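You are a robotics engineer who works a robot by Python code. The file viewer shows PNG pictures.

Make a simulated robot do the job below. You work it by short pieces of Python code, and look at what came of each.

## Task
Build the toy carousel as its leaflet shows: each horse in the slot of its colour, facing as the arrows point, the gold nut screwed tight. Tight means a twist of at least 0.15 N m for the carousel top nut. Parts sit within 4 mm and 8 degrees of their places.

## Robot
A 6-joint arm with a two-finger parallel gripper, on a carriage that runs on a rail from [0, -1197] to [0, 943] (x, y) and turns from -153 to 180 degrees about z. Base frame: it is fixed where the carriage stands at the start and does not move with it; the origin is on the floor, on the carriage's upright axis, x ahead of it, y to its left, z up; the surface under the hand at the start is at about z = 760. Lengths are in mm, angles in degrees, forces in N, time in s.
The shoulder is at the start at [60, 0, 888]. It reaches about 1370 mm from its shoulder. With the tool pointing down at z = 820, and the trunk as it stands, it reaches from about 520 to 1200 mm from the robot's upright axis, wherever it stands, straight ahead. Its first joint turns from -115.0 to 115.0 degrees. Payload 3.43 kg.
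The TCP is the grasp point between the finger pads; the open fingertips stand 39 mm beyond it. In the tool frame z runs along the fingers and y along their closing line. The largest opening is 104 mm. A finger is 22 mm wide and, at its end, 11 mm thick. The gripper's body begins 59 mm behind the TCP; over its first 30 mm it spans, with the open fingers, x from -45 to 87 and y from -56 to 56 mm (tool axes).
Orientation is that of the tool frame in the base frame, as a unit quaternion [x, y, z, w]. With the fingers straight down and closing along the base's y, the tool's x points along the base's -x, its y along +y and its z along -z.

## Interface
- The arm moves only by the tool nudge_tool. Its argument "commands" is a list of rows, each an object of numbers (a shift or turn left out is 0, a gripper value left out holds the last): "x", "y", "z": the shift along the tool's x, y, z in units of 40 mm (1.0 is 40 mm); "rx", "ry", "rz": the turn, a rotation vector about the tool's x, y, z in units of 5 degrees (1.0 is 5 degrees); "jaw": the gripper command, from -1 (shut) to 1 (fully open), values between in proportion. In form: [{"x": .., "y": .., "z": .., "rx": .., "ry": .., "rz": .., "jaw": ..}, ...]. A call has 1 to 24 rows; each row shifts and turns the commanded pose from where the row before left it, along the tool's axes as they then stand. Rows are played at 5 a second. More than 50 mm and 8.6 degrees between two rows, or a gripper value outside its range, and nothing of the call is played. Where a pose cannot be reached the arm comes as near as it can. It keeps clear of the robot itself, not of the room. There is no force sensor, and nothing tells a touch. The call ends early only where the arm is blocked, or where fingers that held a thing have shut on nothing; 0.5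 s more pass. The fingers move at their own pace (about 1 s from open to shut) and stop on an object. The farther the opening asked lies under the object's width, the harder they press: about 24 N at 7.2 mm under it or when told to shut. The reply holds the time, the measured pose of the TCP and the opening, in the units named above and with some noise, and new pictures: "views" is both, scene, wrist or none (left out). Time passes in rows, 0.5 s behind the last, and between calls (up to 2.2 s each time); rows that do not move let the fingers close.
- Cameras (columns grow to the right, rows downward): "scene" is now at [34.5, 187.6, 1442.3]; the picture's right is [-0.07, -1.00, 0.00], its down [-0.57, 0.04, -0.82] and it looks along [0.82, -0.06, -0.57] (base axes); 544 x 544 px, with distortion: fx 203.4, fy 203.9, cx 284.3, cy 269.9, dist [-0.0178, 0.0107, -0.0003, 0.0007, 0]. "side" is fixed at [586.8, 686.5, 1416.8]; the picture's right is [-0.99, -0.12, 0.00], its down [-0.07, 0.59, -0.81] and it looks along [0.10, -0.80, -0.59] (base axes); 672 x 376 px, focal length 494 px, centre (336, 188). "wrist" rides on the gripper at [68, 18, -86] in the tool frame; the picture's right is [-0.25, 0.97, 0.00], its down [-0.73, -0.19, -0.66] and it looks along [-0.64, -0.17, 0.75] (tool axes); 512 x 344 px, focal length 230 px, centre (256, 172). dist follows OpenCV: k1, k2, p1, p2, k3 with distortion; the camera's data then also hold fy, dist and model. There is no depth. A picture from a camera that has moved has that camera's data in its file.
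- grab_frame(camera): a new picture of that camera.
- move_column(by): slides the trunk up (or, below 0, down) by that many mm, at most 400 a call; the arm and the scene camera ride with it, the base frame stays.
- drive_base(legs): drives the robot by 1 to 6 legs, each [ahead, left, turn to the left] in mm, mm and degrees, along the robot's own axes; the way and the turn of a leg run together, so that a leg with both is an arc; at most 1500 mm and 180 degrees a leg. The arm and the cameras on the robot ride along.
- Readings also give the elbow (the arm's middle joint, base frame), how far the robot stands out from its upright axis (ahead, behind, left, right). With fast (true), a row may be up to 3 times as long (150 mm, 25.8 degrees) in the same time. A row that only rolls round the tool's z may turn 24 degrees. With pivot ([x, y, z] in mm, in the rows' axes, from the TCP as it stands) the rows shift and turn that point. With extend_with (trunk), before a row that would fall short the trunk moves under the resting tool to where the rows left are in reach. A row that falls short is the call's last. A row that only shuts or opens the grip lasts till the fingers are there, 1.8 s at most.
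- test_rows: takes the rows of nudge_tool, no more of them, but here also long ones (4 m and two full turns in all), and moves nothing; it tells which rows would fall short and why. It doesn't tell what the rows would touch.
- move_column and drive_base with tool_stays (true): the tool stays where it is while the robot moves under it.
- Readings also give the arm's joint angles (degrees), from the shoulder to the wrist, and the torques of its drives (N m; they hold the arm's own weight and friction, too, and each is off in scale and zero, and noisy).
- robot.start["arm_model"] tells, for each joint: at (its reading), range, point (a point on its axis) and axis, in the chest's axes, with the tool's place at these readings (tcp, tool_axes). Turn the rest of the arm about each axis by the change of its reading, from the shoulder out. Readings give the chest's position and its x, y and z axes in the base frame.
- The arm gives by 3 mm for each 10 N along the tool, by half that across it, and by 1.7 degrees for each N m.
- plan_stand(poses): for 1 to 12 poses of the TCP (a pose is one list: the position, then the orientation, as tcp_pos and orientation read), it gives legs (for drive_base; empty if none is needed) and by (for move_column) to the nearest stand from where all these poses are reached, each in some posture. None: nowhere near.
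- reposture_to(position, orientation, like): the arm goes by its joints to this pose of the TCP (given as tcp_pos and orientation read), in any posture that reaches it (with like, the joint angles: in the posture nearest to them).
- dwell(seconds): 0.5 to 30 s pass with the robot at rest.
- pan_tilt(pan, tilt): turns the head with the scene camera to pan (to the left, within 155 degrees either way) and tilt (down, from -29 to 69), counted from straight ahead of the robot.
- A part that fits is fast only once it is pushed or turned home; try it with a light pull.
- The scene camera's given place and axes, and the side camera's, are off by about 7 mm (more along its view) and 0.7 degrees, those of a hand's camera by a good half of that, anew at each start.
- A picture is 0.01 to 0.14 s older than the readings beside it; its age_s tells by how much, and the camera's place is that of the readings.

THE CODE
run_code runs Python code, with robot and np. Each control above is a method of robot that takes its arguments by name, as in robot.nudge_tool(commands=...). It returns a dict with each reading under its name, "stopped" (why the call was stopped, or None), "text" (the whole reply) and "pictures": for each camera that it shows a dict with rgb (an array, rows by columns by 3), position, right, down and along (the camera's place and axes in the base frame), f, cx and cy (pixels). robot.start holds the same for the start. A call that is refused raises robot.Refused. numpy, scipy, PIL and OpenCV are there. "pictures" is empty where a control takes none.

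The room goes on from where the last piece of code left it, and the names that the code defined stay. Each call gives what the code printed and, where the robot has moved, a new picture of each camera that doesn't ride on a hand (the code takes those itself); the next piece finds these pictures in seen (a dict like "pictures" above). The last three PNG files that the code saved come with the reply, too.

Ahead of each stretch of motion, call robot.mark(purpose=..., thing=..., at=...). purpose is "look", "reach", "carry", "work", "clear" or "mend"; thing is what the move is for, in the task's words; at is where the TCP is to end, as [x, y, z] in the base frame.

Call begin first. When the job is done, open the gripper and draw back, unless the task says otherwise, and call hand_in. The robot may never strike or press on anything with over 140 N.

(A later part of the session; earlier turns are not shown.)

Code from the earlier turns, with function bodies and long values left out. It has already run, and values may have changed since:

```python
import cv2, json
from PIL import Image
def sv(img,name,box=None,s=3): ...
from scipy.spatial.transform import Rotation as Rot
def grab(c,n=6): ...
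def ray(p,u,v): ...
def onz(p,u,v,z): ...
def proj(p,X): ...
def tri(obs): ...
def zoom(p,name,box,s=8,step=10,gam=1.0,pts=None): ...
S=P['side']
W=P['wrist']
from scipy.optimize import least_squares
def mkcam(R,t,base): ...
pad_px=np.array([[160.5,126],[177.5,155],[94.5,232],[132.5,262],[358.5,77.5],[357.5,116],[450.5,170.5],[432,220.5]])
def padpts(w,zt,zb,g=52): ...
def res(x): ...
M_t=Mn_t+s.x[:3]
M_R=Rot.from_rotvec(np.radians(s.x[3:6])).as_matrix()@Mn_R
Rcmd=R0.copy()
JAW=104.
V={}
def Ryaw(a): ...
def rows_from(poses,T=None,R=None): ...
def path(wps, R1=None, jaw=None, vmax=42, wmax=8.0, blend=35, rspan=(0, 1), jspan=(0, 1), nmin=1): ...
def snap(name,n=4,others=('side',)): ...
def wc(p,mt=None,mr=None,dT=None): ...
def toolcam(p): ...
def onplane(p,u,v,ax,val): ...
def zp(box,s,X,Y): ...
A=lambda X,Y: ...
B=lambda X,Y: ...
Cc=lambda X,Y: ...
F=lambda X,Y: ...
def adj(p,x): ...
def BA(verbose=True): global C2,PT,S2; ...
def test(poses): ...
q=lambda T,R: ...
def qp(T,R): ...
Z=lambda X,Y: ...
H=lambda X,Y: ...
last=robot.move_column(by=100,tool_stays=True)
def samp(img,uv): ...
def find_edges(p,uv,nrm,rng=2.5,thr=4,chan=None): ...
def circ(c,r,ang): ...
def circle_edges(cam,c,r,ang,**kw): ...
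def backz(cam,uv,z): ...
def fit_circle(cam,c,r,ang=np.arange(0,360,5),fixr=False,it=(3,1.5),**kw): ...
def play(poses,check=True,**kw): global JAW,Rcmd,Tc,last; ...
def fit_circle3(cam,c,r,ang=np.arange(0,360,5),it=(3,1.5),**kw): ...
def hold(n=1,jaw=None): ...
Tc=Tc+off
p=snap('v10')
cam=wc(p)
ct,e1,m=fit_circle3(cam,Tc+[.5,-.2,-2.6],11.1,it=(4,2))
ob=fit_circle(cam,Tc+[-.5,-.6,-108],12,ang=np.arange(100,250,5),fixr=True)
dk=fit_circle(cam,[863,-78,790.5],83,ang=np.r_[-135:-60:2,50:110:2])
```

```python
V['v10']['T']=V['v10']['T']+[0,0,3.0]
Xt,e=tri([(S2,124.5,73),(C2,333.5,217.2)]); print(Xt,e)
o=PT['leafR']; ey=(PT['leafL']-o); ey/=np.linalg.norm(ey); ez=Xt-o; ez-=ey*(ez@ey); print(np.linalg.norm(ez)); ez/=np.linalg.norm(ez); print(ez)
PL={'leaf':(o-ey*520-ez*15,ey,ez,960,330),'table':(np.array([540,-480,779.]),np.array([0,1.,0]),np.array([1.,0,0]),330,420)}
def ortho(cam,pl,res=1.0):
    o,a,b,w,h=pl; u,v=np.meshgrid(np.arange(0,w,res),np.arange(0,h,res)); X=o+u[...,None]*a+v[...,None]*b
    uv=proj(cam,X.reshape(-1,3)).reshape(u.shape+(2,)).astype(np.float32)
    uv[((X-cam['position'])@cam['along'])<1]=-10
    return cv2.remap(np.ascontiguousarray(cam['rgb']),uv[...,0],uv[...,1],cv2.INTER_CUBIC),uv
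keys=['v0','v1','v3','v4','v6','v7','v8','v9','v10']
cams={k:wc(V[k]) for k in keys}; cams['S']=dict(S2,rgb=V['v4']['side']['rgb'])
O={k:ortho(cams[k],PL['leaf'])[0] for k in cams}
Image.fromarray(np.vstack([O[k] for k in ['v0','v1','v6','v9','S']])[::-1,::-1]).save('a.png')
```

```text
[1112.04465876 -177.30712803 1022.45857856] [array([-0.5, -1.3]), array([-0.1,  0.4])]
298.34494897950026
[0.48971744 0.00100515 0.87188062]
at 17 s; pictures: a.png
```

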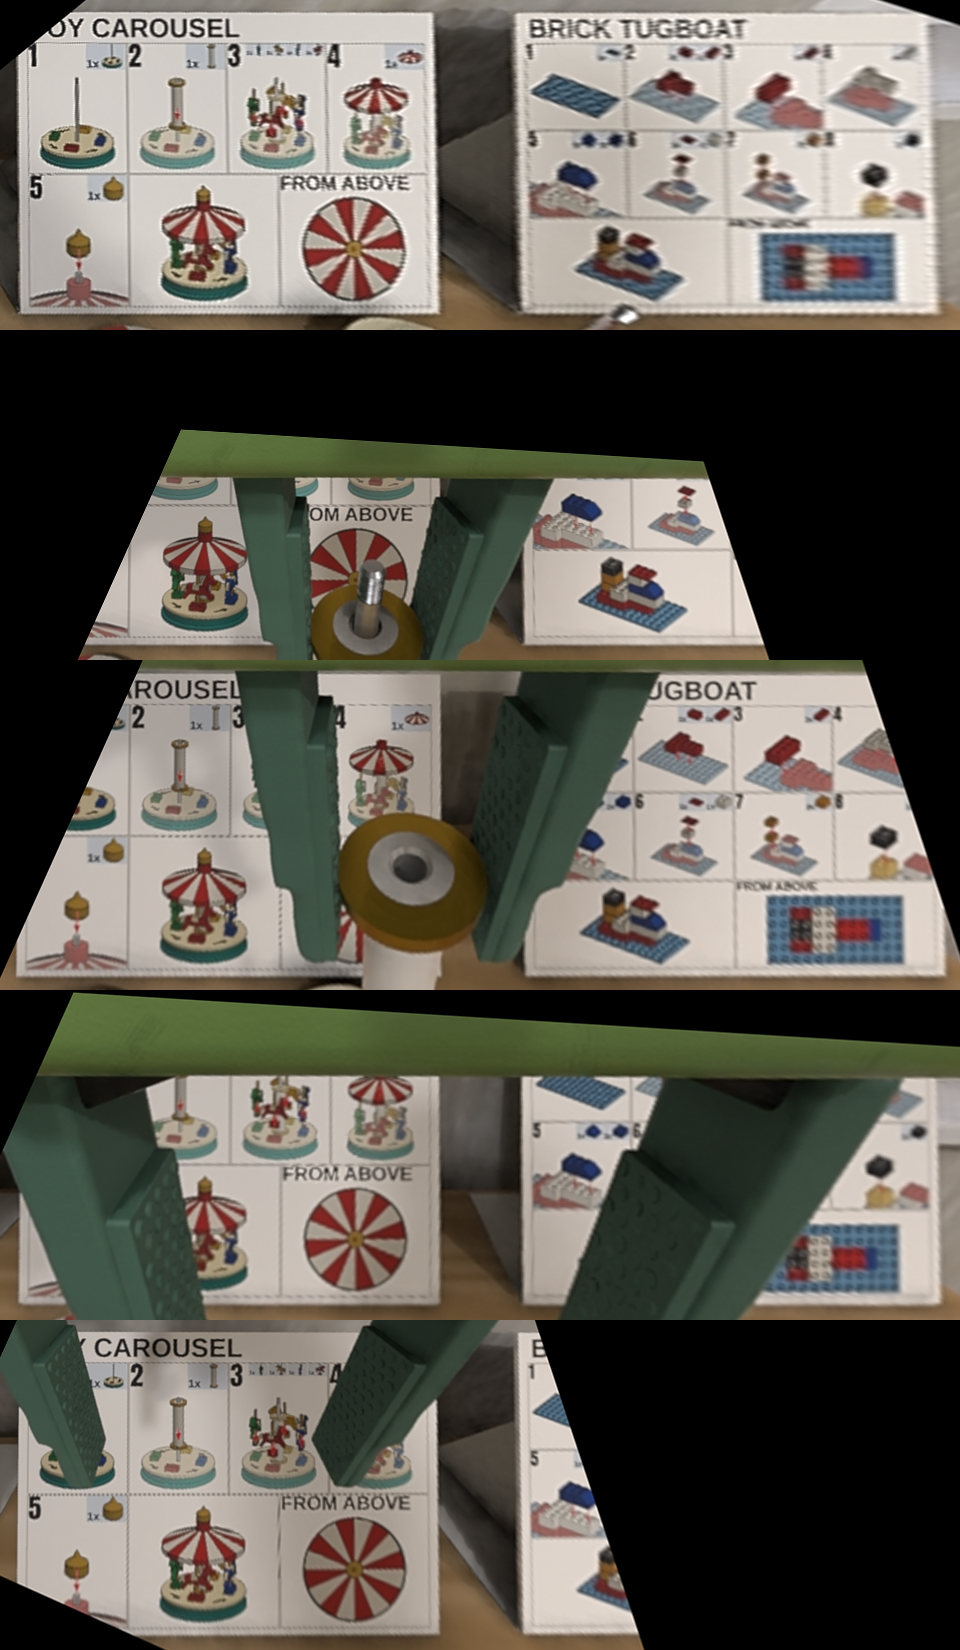

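```python
from scipy.sparse import lil_matrix
def gray(im): return cv2.GaussianBlur(cv2.cvtColor(im,cv2.COLOR_RGB2GRAY).astype(np.float32),(0,0),1.3)
def ncc(Ga,Gb,x,y,h=12,sr=8,thr=.88):
    if min(x,y)<h+sr or x>=Ga.shape[1]-h-sr or y>=Ga.shape[0]-h-sr: return None
    t=Ga[y-h:y+h+1,x-h:x+h+1]; w=Gb[y-h-sr:y+h+sr+1,x-h-sr:x+h+sr+1]
    if w.min()<1 or t.min()<1: return None
    m=cv2.matchTemplate(w,t,cv2.TM_CCOEFF_NORMED); j,i=np.unravel_index(m.argmax(),m.shape)
    if m[j,i]<thr or i in(0,2*sr) or j in (0,2*sr): return None
    g=np.array([m[j,i+1]-m[j,i-1],m[j+1,i]-m[j-1,i]])/2; hxy=(m[j+1,i+1]+m[j-1,i-1]-m[j+1,i-1]-m[j-1,i+1])/4
    Hh=np.array([[m[j,i+1]+m[j,i-1]-2*m[j,i],hxy],[hxy,m[j+1,i]+m[j-1,i]-2*m[j,i]]])
    if np.linalg.eigvalsh(Hh).max()>-.008: return None
    d=-np.linalg.solve(Hh,g); return np.array([x+i-sr,y+j-sr])+d
def make_tracks(pl,refs,cams,mind=16,minv=3):
    G={k:gray(ortho(cams[k],pl)[0]) for k in cams}; tr=[]; used=[]
    for ref in refs:
        for x,y in cv2.goodFeaturesToTrack(G[ref],500,.03,mind,blockSize=11)[:,0].astype(int):
            if used and np.linalg.norm(np.array(used)-[x,y],axis=1).min()<mind: continue
            ob={ref:np.array([x,y],float)}
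            for k in cams:
                if k!=ref:
                    m=ncc(G[ref],G[k],x,y)
                    if m is not None: ob[k]=m
            if len(ob)>=minv and len(set(ob)-{'v6','v7','v8'})>0 and len(set(ob)-{'v9','v10'})>0:
                used.append([x,y]); tr.append(dict(X=pl[0]+x*pl[1]+y*pl[2],ob={k:proj(cams[k],pl[0]+m[0]*pl[1]+m[1]*pl[2])[0] for k,m in ob.items()}))
    return tr
TR=make_tracks(PL['leaf'],['v6','v1','v0','v9','v3'],cams); print(len(TR),{k:sum(k in t['ob'] for t in TR) for k in cams})
M0_t,M0_R=M_t.copy(),M_R.copy()
def rv(x): return Rot.from_rotvec(np.radians(x)).as_matrix()
def BA2(TR,keys,extra=None,ex0=[]):
    global M_t,M_R,S2
    nk=len(keys); ne=len(ex0); n0=14+6*nk+ne; idx={k:np.array([i for i,t in enumerate(TR) if k in t['ob']],int) for k in keys+['S']}
    uvs={k:np.array([TR[i]['ob'][k] for i in idx[k]]).reshape(-1,2) for k in idx}
    def unpack(x):
        mt=M0_t+x[:3]; mr=rv(x[3:6])@M0_R; cs={k:wc(V[k],mt,mr,x[14+6*i:20+6*i]) for i,k in enumerate(keys)}; cs['S']=adj(S,x[6:12]); return mt,mr,cs
    def head(x,mt,mr,cs):
        o=[(proj(mkcam(mr,mt,W),padpts(x[12],39,x[13]))-pad_px).ravel()/.4,x[6:12]/np.array([7,7,20,.7,.7,.7]),(x[14:14+6*nk].reshape(-1,6)/np.array([1.2,1.2,.6,.08,.08,.08])).ravel()]
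        if extra: o.append(extra(cs,x[n0-ne:n0]))
        return np.concatenate(o)
    def res(x):
        mt,mr,cs=unpack(x); X=x[n0:].reshape(-1,3)
        return np.concatenate([head(x,mt,mr,cs)]+[((proj(cs[k],X[idx[k]])-uvs[k])/.2).ravel() for k in idx if len(idx[k])])
    x0=np.r_[np.zeros(6),[-12.5,2.5,-5.2,-.14,.73,.12],20.5,-29,np.zeros(6*nk),ex0,np.array([t['X'] for t in TR]).ravel()]
    nh=len(head(x0,*unpack(x0))); rowpt=np.concatenate([np.full(nh,-1)]+[np.repeat(idx[k],2) for k in idx])
    x=x0.copy()
    for it in range(12):
        r=res(x); J=np.zeros((len(r),len(x)))
        for j in range(n0):
            y=x.copy(); y[j]+=1e-4; J[:,j]=(res(y)-r)/1e-4
        m=np.where(rowpt>=0)[0]
        for a in range(3):
            y=x.copy(); y[n0+a::3]+=1e-4; d=(res(y)-r)/1e-4; J[m,n0+3*rowpt[m]+a]=d[m]
        w=1/(1+(r/2)**2) if it>1 else np.ones(len(r)); w[:22+6*nk]=1
        Hh=J.T@(J*w[:,None]); x-=np.linalg.solve(Hh+1e-6*np.eye(len(x)),J.T@(w*r))
    sd=np.sqrt(np.diag(np.linalg.inv(Hh))); r=res(x)
    M_t,M_R,cs=unpack(x); S2=cs['S']
    print('med',np.median(np.abs(r[nh:]))*.2,'mount',x[:6].round(2),sd[:6].round(2),M_t.round(2),'side',x[6:12].round(2),'pad',x[12:14].round(1),(r[:16]*.4).round(1))
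    for i,k in enumerate(keys): V[k]['d']=x[14+6*i:20+6*i].copy(); print(k,V[k]['d'].round(2),(V[k]['Tm']-V[k]['T']).round(1))
    for t,X in zip(TR,x[n0:].reshape(-1,3)): t['X']=X
    return x[n0-ne:n0],sd[n0-ne:n0]
BA2(TR,keys)
```

```text
150 {'v0': 82, 'v1': 88, 'v3': 34, 'v4': 1, 'v6': 98, 'v7': 97, 'v8': 92, 'v9': 57, 'v10': 48, 'S': 141}
med 0.02930378425461555 mount [ 0.16 -0.22  0.14 -0.07 -0.1  -0.09] [0.13 0.26 0.28 0.09 0.09 0.1 ] [ 58.65  13.96 -72.28] side [-7.31  3.54 -6.76 -0.14  0.52  0.31] pad [ 20.5 -28.8] [-0.2 -0.1  0.3  0.2  0.2 -0.2 -0.2  0.4  0.3 -0.1 -0.2 -0.1  0.4  0.4
 -0.6 -0.5]
v0 [-0.39 -0.84 -0.2  -0.02  0.01 -0.01] [ 0.1 -0.7  0.4]
v1 [-1.79 -0.38  0.23  0.01 -0.01  0.01] [-1.3  0.  -0.1]
v3 [-0.9   0.05  0.01 -0.    0.01 -0.01] [ 0.8 -0.3 -0.5]
v4 [-0.23 -0.22  0.02 -0.01 -0.   -0.02] [ 0.  -1.8 -0.1]
v6 [ 1.65  0.32 -0.14  0.01  0.03  0.01] [ 2.4  0.6 -1. ]
v7 [ 1.04  0.35 -0.32 -0.01  0.02 -0.  ] [ 2.4  0.4 -0.1]
v8 [ 0.07  0.06 -0.11  0.04 -0.01  0.01] [ 1.6 -0.2 -0.1]
v9 [-0.09  0.66  0.06 -0.01 -0.   -0.  ] [1.  0.2 0.5]
v10 [ 0.44 -0.1   0.45 -0.01 -0.07  0.02] [ 0.9  0.5 -0.2]
at 17 s; pictures: none, as the robot has not moved
```

```python
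def u2(a): return np.array([np.cos(np.radians(a)),np.sin(np.radians(a)),0])
def topview(cam,c,half,res=.2,ang=0,half2=None):
    # picture: right = direction ang, up = direction ang+90 (seen from above)
    h2=half2 or half; a=u2(ang); b=-u2(ang+90)
    return ortho(cam,(np.array(c,float)-a*half-b*h2,a,b,2*half,2*h2),res)[0]
def grid(im,res,step=5):
    im=im.copy(); h,w=im.shape[:2]
    for x in np.arange(-200,201,step):
        for y in np.arange(-200,201,step):
            X=int(round(w/2+x/res));Y=int(round(h/2+y/res))
            if 0<=X<w and 0<=Y<h: cv2.circle(im,(X,Y),2 if x==0 and y==0 else 1,(0,255,255),-1)
    return im
for k in ['v6','v7','v8','v9','v10']:
    for z in(790,793):
        d=fit_circle(wc(V[k]),[863,-78,z],82.5,ang=np.r_[-135:-60:2,50:110:2]); print(k,d[0].round(2),round(d[1],2),round(d[3],2))
rows=[]
for k in ['v10','v9','v7']:
    rows.append(np.hstack([grid(topview(wc(V[k]),np.array([863.5,-77.7,803])+53.5*u2(a),22,.08,ang=a+90,half2=15),.08) for a in (79,259)]))
Image.fromarray(np.vstack(rows)).save('a.png')
```

```text
v6 [864.28 -77.66 790.  ] 83.07 0.08
v6 [863.69 -77.8  793.  ] 82.37 0.08
v7 [864.27 -77.7  790.  ] 83.05 0.1
v7 [863.76 -77.57 793.  ] 82.34 0.1
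v8 [864.23 -77.74 790.  ] 83.08 0.07
v8 [863.67 -77.6  793.  ] 82.32 0.07
v9 [864.26 -77.7  790.  ] 83.08 0.07
v9 [863.41 -77.47 793.  ] 81.88 0.07
v10 [864.26 -77.69 790.  ] 83.16 0.06
v10 [863.32 -77.46 793.  ] 81.84 0.06
at 17 s; pictures: a.png
```

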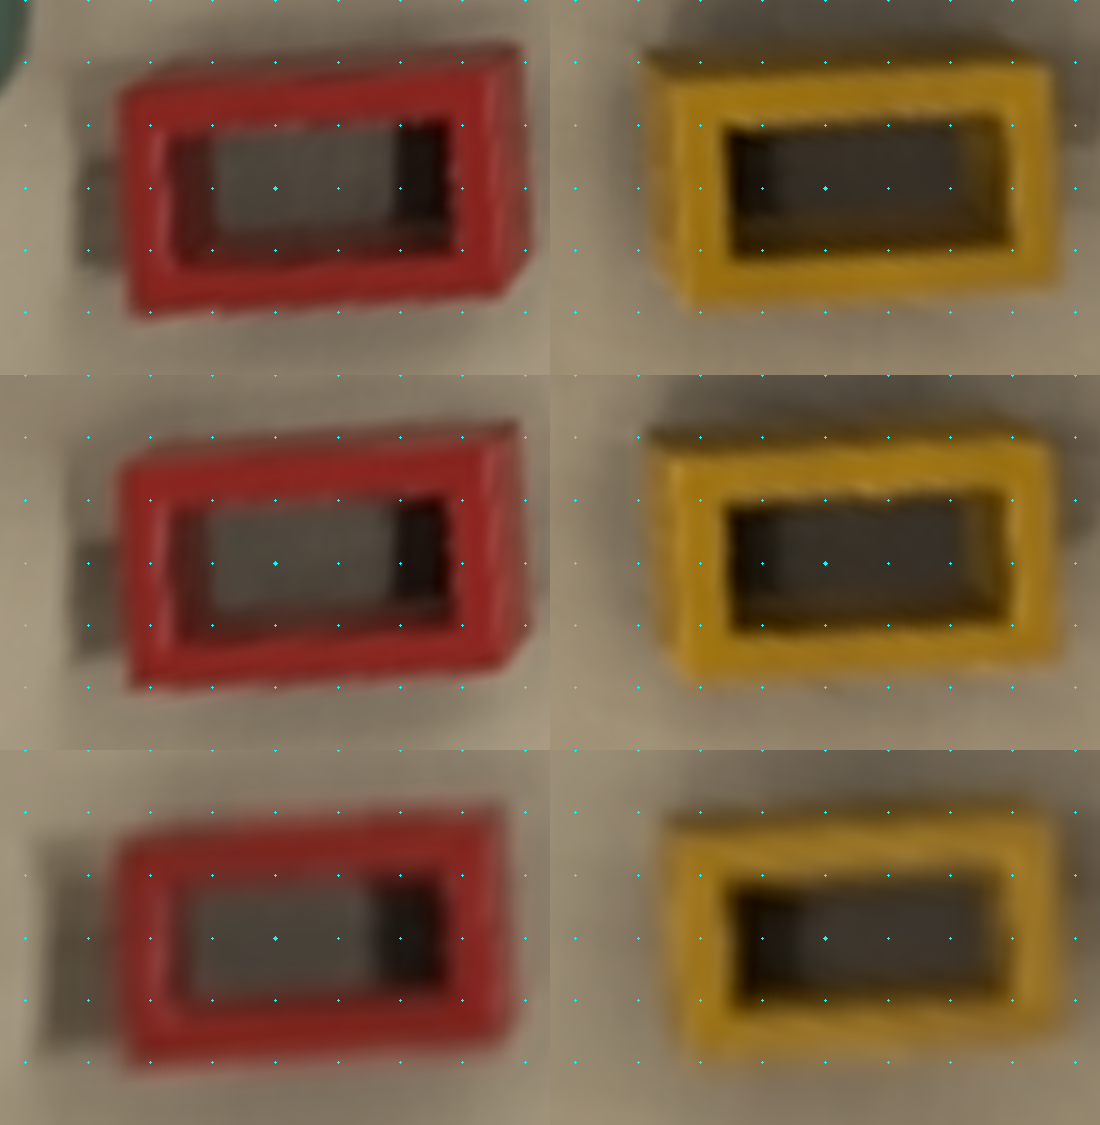

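```python
def seg_edges(cam,a,b,n=8,trim=.15,**kw):
    t=np.linspace(trim,1-trim,n)[:,None]; uv=proj(cam,a+(b-a)*t); d=uv[-1]-uv[0]; d/=np.linalg.norm(d); nr=np.tile([d[1],-d[0]],(n,1))
    e,ok=find_edges(cam,uv,nr,**kw); return e[ok]
def seg_res(cam,a,b,e):
    u=proj(cam,[a,b]); d=u[1]-u[0]; d/=np.linalg.norm(d); return (e-u[0])@np.array([d[1],-d[0]])
def rect(c,ang,L,Wd):
    a=u2(ang);b=u2(ang+90); P_=[c+a*L/2*i+b*Wd/2*j for i,j in[(1,1),(-1,1),(-1,-1),(1,-1)]]; return [(P_[i],P_[(i+1)%4]) for i in range(4)]
SL={'red':0,'blue':90,'yellow':180,'green':270}
CH={'red':[1,-.5,-.5],'yellow':[.7,.3,-1],'blue':[-.7,-.3,1],'green':[-.7,1,-.3]}
def slotc(x,col): return np.array([x[0],x[1],x[3]])+x[4]*u2(x[2]+SL[col])
def slot_segs(x,col,cam):
    c=slotc(x,col); a=x[2]+SL[col]+90; out=[(s,1) for s in rect(c,a,x[5],x[6])]
    return out+[(s,-1) for s in rect(c,a,x[7],x[8])]
def fit_slots(x0,views,free,show=None,rngs=(2,1.2)):
    x=np.array(x0,float)
    for rng in rngs:
        E=[]
        for cam,cols in views:
            for col in cols:
                for i,((a,b),sg) in enumerate(slot_segs(x,col,cam)):
                    m=(a+b)/2; c=slotc(x,col)
                    if sg<0 and (m-c)@(cam['position']-m)>0: continue
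                    u=proj(cam,[a,b,c]); d=u[1]-u[0]; nr=np.array([d[1],-d[0]]); s_=np.sign(nr@(u[0]-u[2]))*sg
                    e=seg_edges(cam,a,b,n=10 if i%2==0 else 5,rng=rng,chan=s_*np.array(CH[col]),thr=3)
                    if len(e): E.append((cam,col,i,e))
        def res(y):
            z=x.copy(); z[free]=y
            return np.concatenate([seg_res(cam,*slot_segs(z,col,cam)[i][0],e) for cam,col,i,e in E])
        s=least_squares(res,x[free],loss='cauchy',f_scale=.3); x[free]=s.x
    return x,np.median(np.abs(s.fun)),E
DK=[864.26,-77.7,82.3,803,53.5,22.5,10.8,30,18.5]
vs=[(wc(V[k]),['red','yellow']) for k in ['v7','v8','v9','v10']]+[(wc(V['v6']),['red']),(wc(V['v3']),['yellow','blue']),(wc(V['v4']),['yellow'])]
DK,m,E=fit_slots(DK,vs,list(range(9))); print(DK.round(2),m)
x1,m,E1=fit_slots(np.r_[781,-122.5,78.3,DK[3:]],[(wc(V['v1']),['red','yellow','blue'])],[0,1,2,4]); print(x1.round(2),m)
sc=dict(S2,rgb=V['v10']['side']['rgb'])
x2,m,E2=fit_slots(DK,[(sc,['red','green','blue'])],[0,1,2],rngs=(1,.8)); print(x2.round(2),m)
zoom(V['v10'],'a.png',(150,0,360,130),s=6,pts=np.vstack([e for cam,col,i,e in E if cam is vs[3][0]]))
# rod tip and the finger stroke
w10=wc(V['v10']); w9=wc(V['v9'])
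def on_axis(cam,u,v,xy):
    o,d=ray(cam,u,v); t=((np.array(xy)-o[:2])@d[:2])/(d[:2]@d[:2]); return o+t*d
zoom(V['v10'],'b.png',(225,135,295,285),s=7,pts=proj(w10,np.vstack([circ([864.26,-77.7,z],r_,np.arange(0,360,15)) for z,r_ in[(948,3),(903,11.1),(933,4)]])))
tc_=toolcam(V['v5'])
print([onplane(tc_,*uv,0,10.25).round(1) for uv in [F(537,311),F(735,263)]])
```

```text
[864.07 -77.58  82.33 802.03  53.99  22.24  10.68  30.39  18.16] 0.18985705122096433
[ 782.63 -122.97   77.73  802.03   54.1    22.24   10.68   30.39   18.16] 0.2329395897584156
[863.95 -78.59  82.39 802.03  53.99  22.24  10.68  30.39  18.16] 0.18706445016456602
[array([ 10.2, -18.9,  26.4]), array([10.2, 19.5, 26.9])]
at 17 s; pictures: a.png, b.png
```

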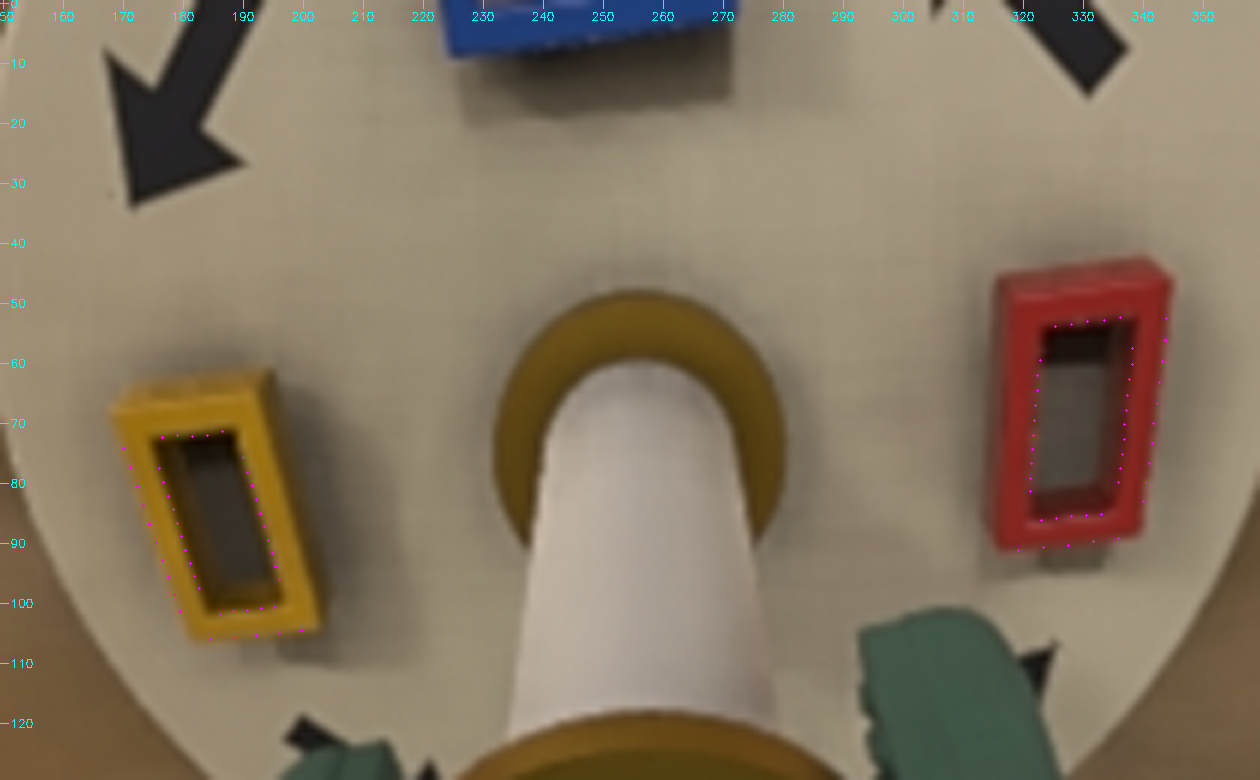

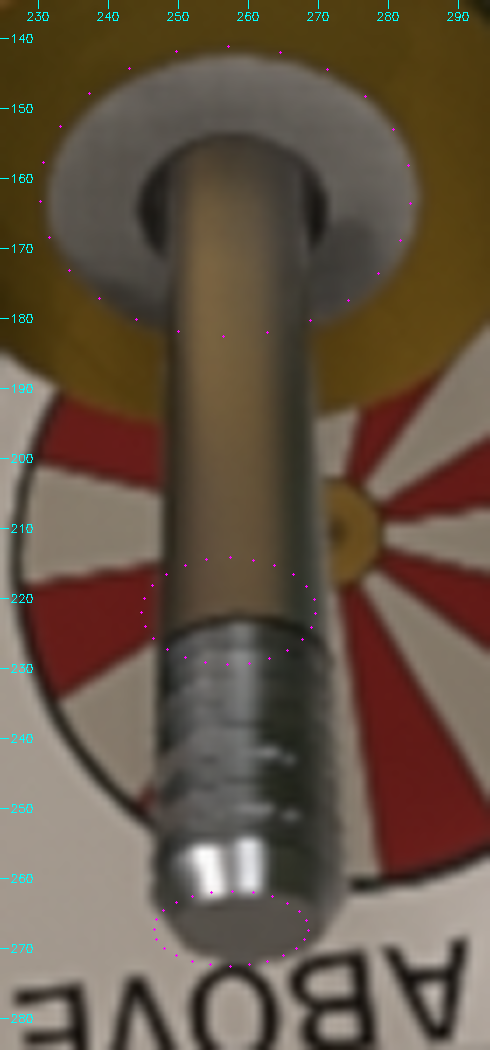

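```python
EZ=np.array([0,0,1.])
def Rh(alpha,tilt):
    s_,c_=np.sin(np.radians(tilt)),np.cos(np.radians(tilt)); z=s_*u2(alpha)-c_*EZ; x=c_*u2(alpha)+s_*EZ
    return np.stack([x,np.cross(z,x),z],1)
tipz=lambda g: 19.5+.1875*g
def boxpts(lo,hi,st=5):
    ax=[np.linspace(a,b,max(2,int((b-a)/st)+1)) for a,b in zip(lo,hi)]; G=np.stack(np.meshgrid(*ax,indexing='ij'),-1)
    m=np.zeros(G.shape[:3],bool); m[[0,-1]]=1; m[:,[0,-1]]=1; m[:,:,[0,-1]]=1; return G[m]
BODY=np.vstack([boxpts([-26,-57,-112],[26,57,-59]),boxpts([-45,-30,-125],[-26,30,-70]),boxpts([48,-2,-108],[88,38,-66]),boxpts([-45,-45,-260],[45,45,-112],10)])
def fingers(g): 
    t=tipz(g); return np.vstack([boxpts([-11,g/2,t-20],[11,g/2+11,t],4),boxpts([-11,-g/2-11,t-20],[11,-g/2,t],4),boxpts([-11,g/2,-59],[11,g/2+19,t-20],4),boxpts([-11,-g/2-19,-59],[11,-g/2,t-20],4)])
def dcyl(X,c,r,z0,z1):
    a=np.linalg.norm(X[:,:2]-c[:2],axis=1)-r; b=np.maximum(z0-X[:,2],X[:,2]-z1); return np.where((a<0)&(b<0),np.maximum(a,b),np.hypot(np.maximum(a,0),np.maximum(b,0)))
def dbox(X,c,ang,lo,hi):
    Y=(X-c)@np.stack([u2(ang),u2(ang+90),EZ],1); d=np.maximum(np.array(lo)-Y,Y-np.array(hi)); return np.where((d<0).all(1),d.max(1),np.linalg.norm(np.maximum(d,0),axis=1))
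HBOX=[([-38,-8,20],[38,8,56]),([6,-7,50],[38,7,80]),([-3,-3,0],[3,3,88])]
def dhorse(X,c,a): return np.min([dbox(X,c,a,*b) for b in HBOX],0)
HORSE={'red':(np.array([734.7,151.2,766]),104.2),'green':(np.array([657.9,130.6,766]),104.2),'yellow':(np.array([712,241.5,766]),-75.8),'blue':(np.array([634.4,222.8,766]),-75.8)}
ENV={'rod':lambda X:dcyl(X,DK,4,790,948),'column':lambda X:np.minimum(dcyl(X,DK,12.2,790,903),dcyl(X,DK,19,899,903)),'deck':lambda X:dcyl(X,DK,86,760,793),
 'canopy':lambda X:np.minimum(dcyl(X,np.array([871.6,151]),88,760,790),dcyl(X,np.array([871.6,151]),30,760,816)),
 'leaflet':lambda X:np.maximum((X-PT['leafR'])@np.array([-.872,0,.49]),X[:,2]-1025),'table':lambda X:X[:,2]-760}
def clearance(poses,held=None,skip=(),g=None):
    best={}; g=JAW if g is None else g; T0_,R0_=Tc,Rcmd
    for i,(T,R,j) in enumerate(poses):
        if j is not None and held is None: g=j
        pts=np.vstack([BODY,fingers(g)]+([held] if held is not None else [])); w=Rot.from_matrix(R@R0_.T).as_rotvec()
        for f in (.25,.5,.75,1):
            X=pts@(Rot.from_rotvec(w*f).as_matrix()@R0_).T+T0_+(T-T0_)*f
            ds={k:fn(X).min() for k,fn in ENV.items() if k not in skip}; ds.update({k:dhorse(X,*h).min() for k,h in HORSE.items() if k not in skip})
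            for k,d in ds.items():
                if k not in best or d<best[k][0]: best[k]=(round(float(d),1),i)
        T0_,R0_=T,R
    return {k:v for k,v in best.items() if v[0]<40}
TILT=30
def grasp_pose(c,alpha): return c+u2(alpha)*-9+EZ*59.3, Rh(alpha,TILT)
Tg,Rg=grasp_pose(HORSE['green'][0],104.2)
ps0=[(Tc+[0,0,3],Rcmd,58),(Tc+[0,0,6],Rcmd,58)]
keep=Tc.copy(); Tc=ps0[-1][0]
ps1=path([Tc+[-55,0,40],Tg+[10,-20,115],Tg+[0,0,62]],R1=Rg,jaw=42,rspan=(.16,.95),jspan=(.4,1),blend=30); Tc=keep
print(len(ps1),clearance(ps0+ps1,g=58),test(ps0+ps1))
```

```text
14 {'rod': (14.2, 0), 'column': (9.5, 2), 'green': (18.6, 15)} every row is in reach
at 17 s; pictures: scene, side
```

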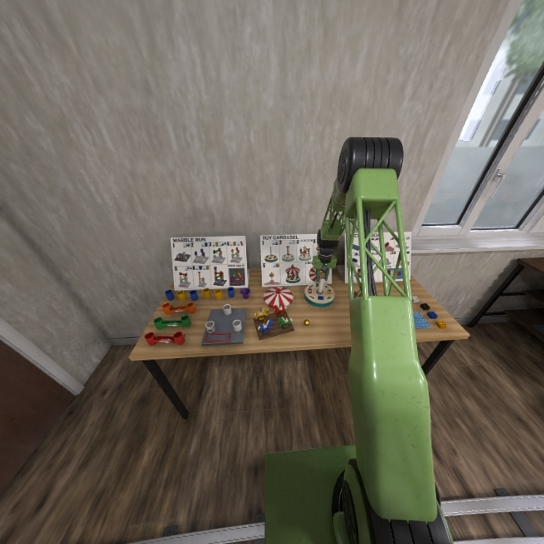

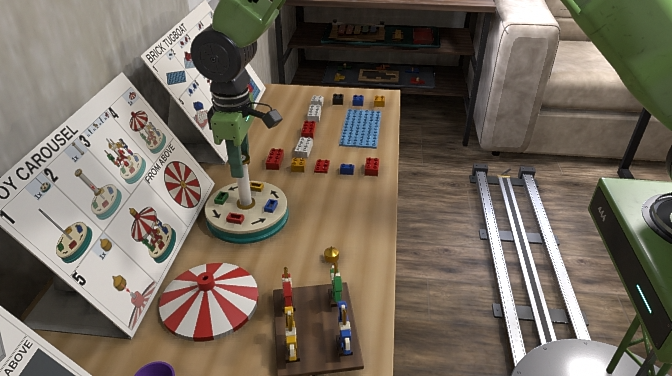

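```python
L=lambda v:[float(a) for a in v]
robot.mark(purpose='clear',thing='carousel column',at=L(Tc+[0,0,3]))
play([(Tc+[0,0,2.5],Rcmd,58),(Tc+[0,0,2.5],Rcmd,58)])
robot.mark(purpose='reach',thing='green horse',at=L(Tg))
ps1=path([Tc+[-55,0,42],Tg+[10,-20,115],Tg+[0,0,62]],R1=Rg,jaw=42,rspan=(.16,.95),jspan=(.4,1),blend=30)
assert last['finger_gap']>54
play(ps1)
p=snap('g0',others=('side','scene')); cam=wc(p)
zoom(p,'b.png',(0,0,512,344),s=2.5,step=20,pts=proj(cam,[h[0]+[0,0,z] for h in HORSE.values() for z in (53,87)]))
zoom(p['side'],'c.png',(195,110,420,376),s=4.5)
```

```text
t 17.7 cmd [863.7 -77.  905. ] err [ 0.8  1.5 -0.1] [ 0.11  0.   -0.11] gap 57.5 stop None 
  q [5.4, 42.5, 0.0, 101.5, 0.1, 36.0, -5.5] tq [-2.13, -62.75, 0.4, -14.38, -0.03, 0.22, 0.0]
t 21.0 cmd [660.1 121.9 887.3] err [0.3 0.8 0.1] [-0.12  0.31  0.28] gap 41.5 stop None 
  q [-1.8, 37.8, 0.0, 126.5, 54.7, 36.5, 26.9] tq [-3.85, -50.69, 1.21, -7.87, -0.2, 0.79, -0.03]
at 21 s; pictures: scene, side, b.png, c.png
```

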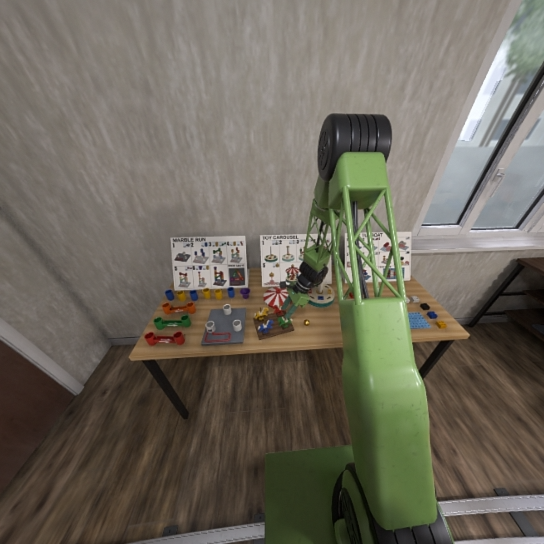

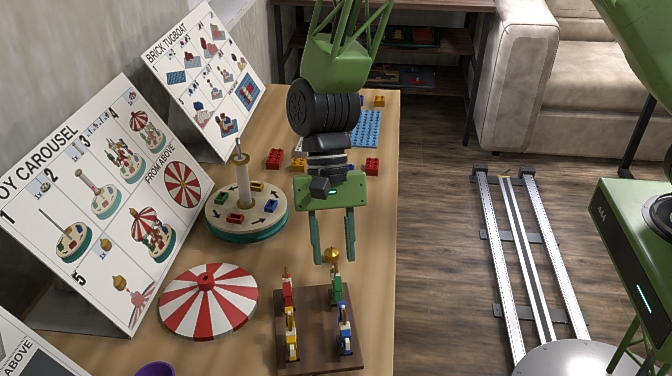

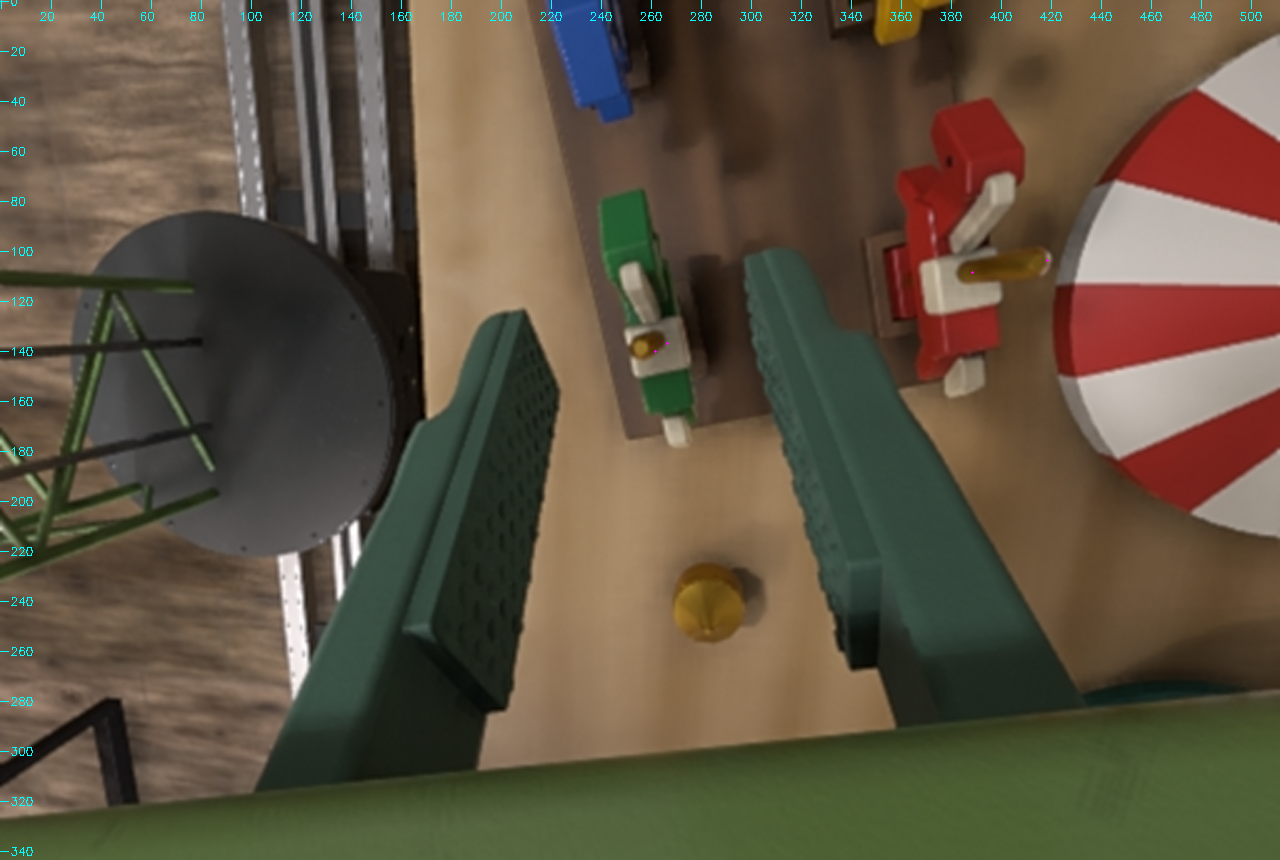

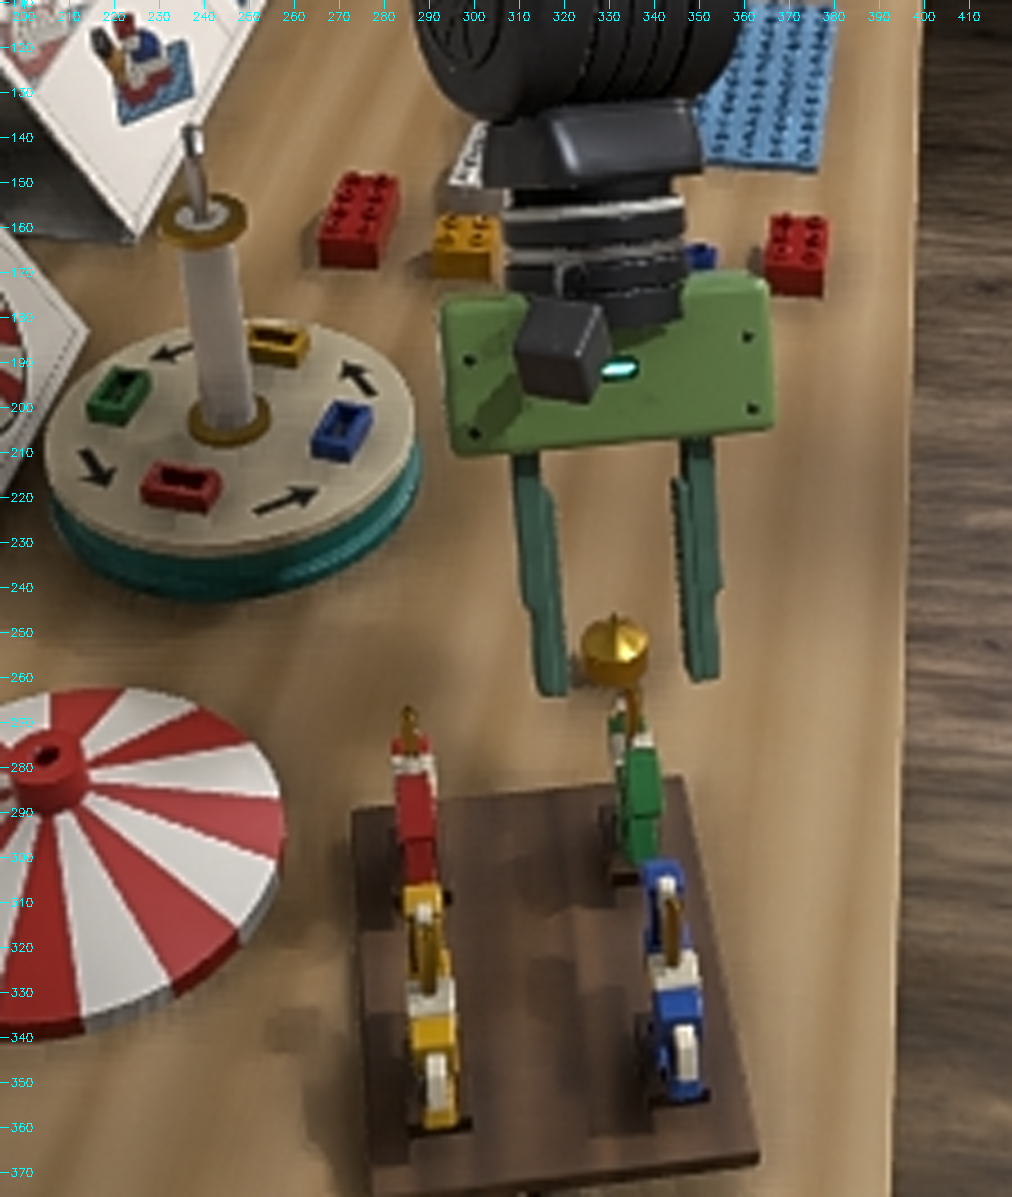

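```python
p=V['g0']; cam=wc(p)
zoom(p,'a.png',(225,65,300,185),s=9,gam=.8)
zoom(p,'b.png',(335,30,430,165),s=8,gam=.8)
ims=[grid(topview(cam,HORSE[h][0]+[0,0,z],45,.15,ang=104.2,half2=20),.15) for h,z in [('green',53),('red',53),('green',87),('red',87),('green',10),('red',10)]]
Image.fromarray((255*(np.vstack([np.hstack(ims[i:i+2]) for i in (0,2,4)])/255.)**.8).astype(np.uint8)).save('c.png')
```

```text
at 21 s; pictures: a.png, b.png, c.png
```

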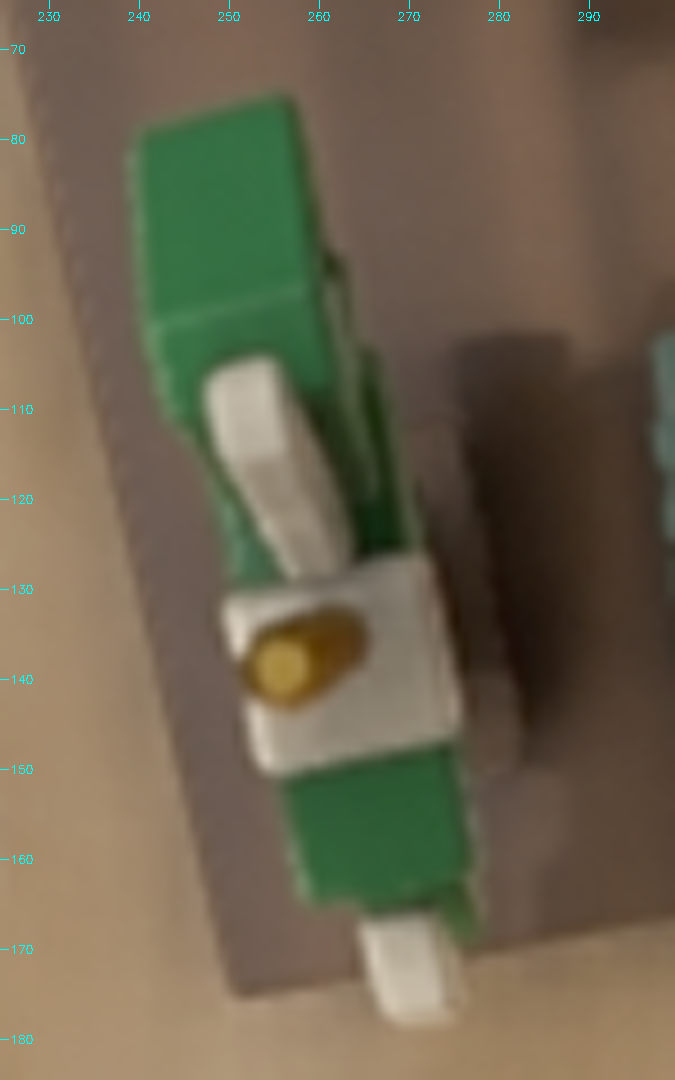

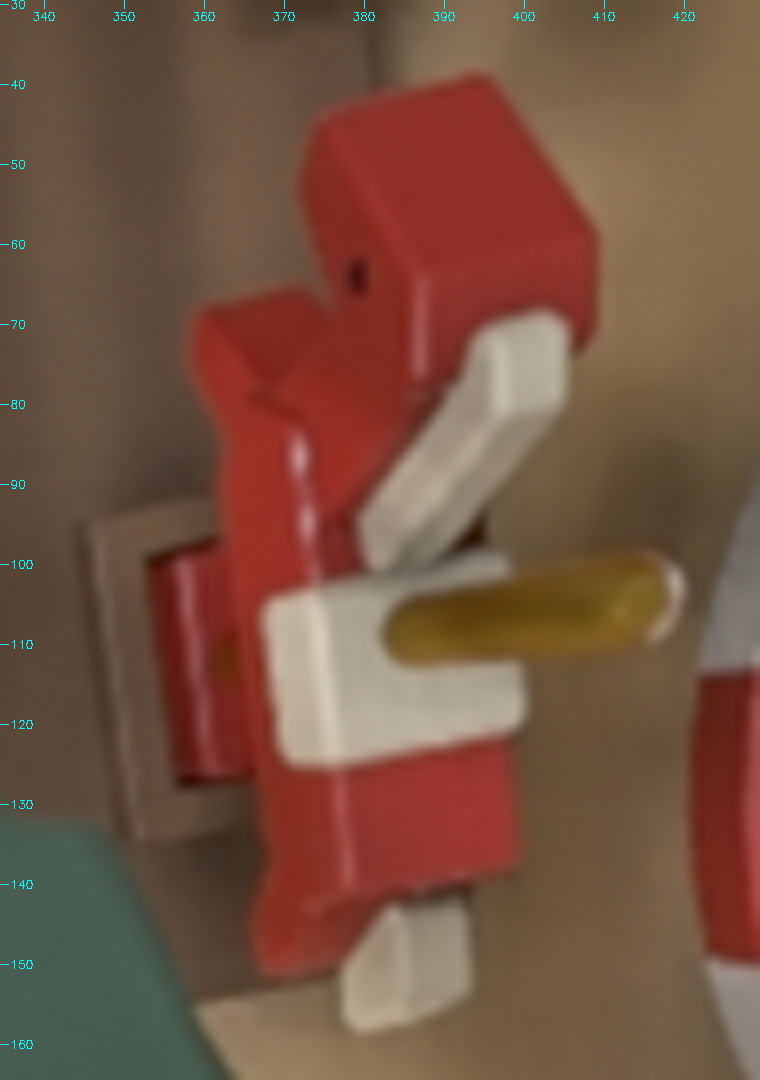

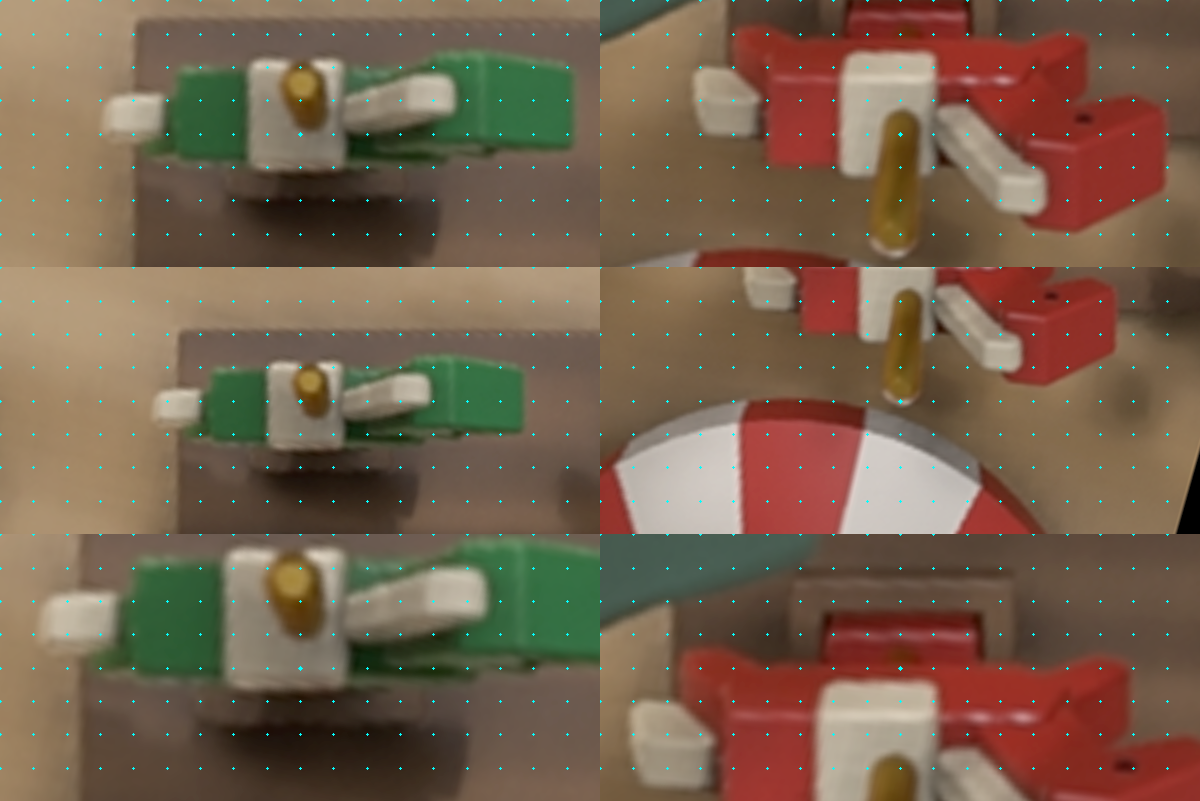

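```python
HORSE['green']=(HORSE['green'][0]+1.3*u2(104.2)+2.8*u2(194.2),104.5)
HORSE['red']=(HORSE['red'][0]+.2*u2(104.2)+1.5*u2(194.2),104.2)
Tg,Rg=grasp_pose(HORSE['green'][0],104.3)
robot.mark(purpose='reach',thing='green horse',at=L(Tg))
ps=path([Tg+[0,0,40],Tg],R1=Rg,jaw=34,vmax=20); print(clearance(ps))
play(ps)
p=snap('g1'); cam=wc(p)
zoom(p,'b.png',(0,0,512,344),s=2.5,step=20)
def tops(cam,c,ang,zs=(53,87,10),name='c.png',res=.08,half=45,half2=16):
    ims=[grid(topview(cam,c+[0,0,z],half,res,ang=ang,half2=half2),res) for z in zs]
    Image.fromarray((255*(np.vstack(ims)/255.)**.8).astype(np.uint8)).save(name)
tops(cam,HORSE['green'][0],104.3)
```

```text
{'table': (37.4, 4), 'red': (36.8, 4), 'green': (8.9, 3)}
t 22.4 cmd [657.1 122.5 825.3] err [ 1.6  0.8 -0.2] [-0.12  0.31  0.18] gap 33.8 stop None 
  q [-1.8, 43.2, 0.0, 127.5, 62.6, 33.2, 17.4] tq [-0.66, -54.98, 1.25, -9.53, 0.02, 0.75, -0.17]
at 22 s; pictures: scene, side, b.png, c.png
```

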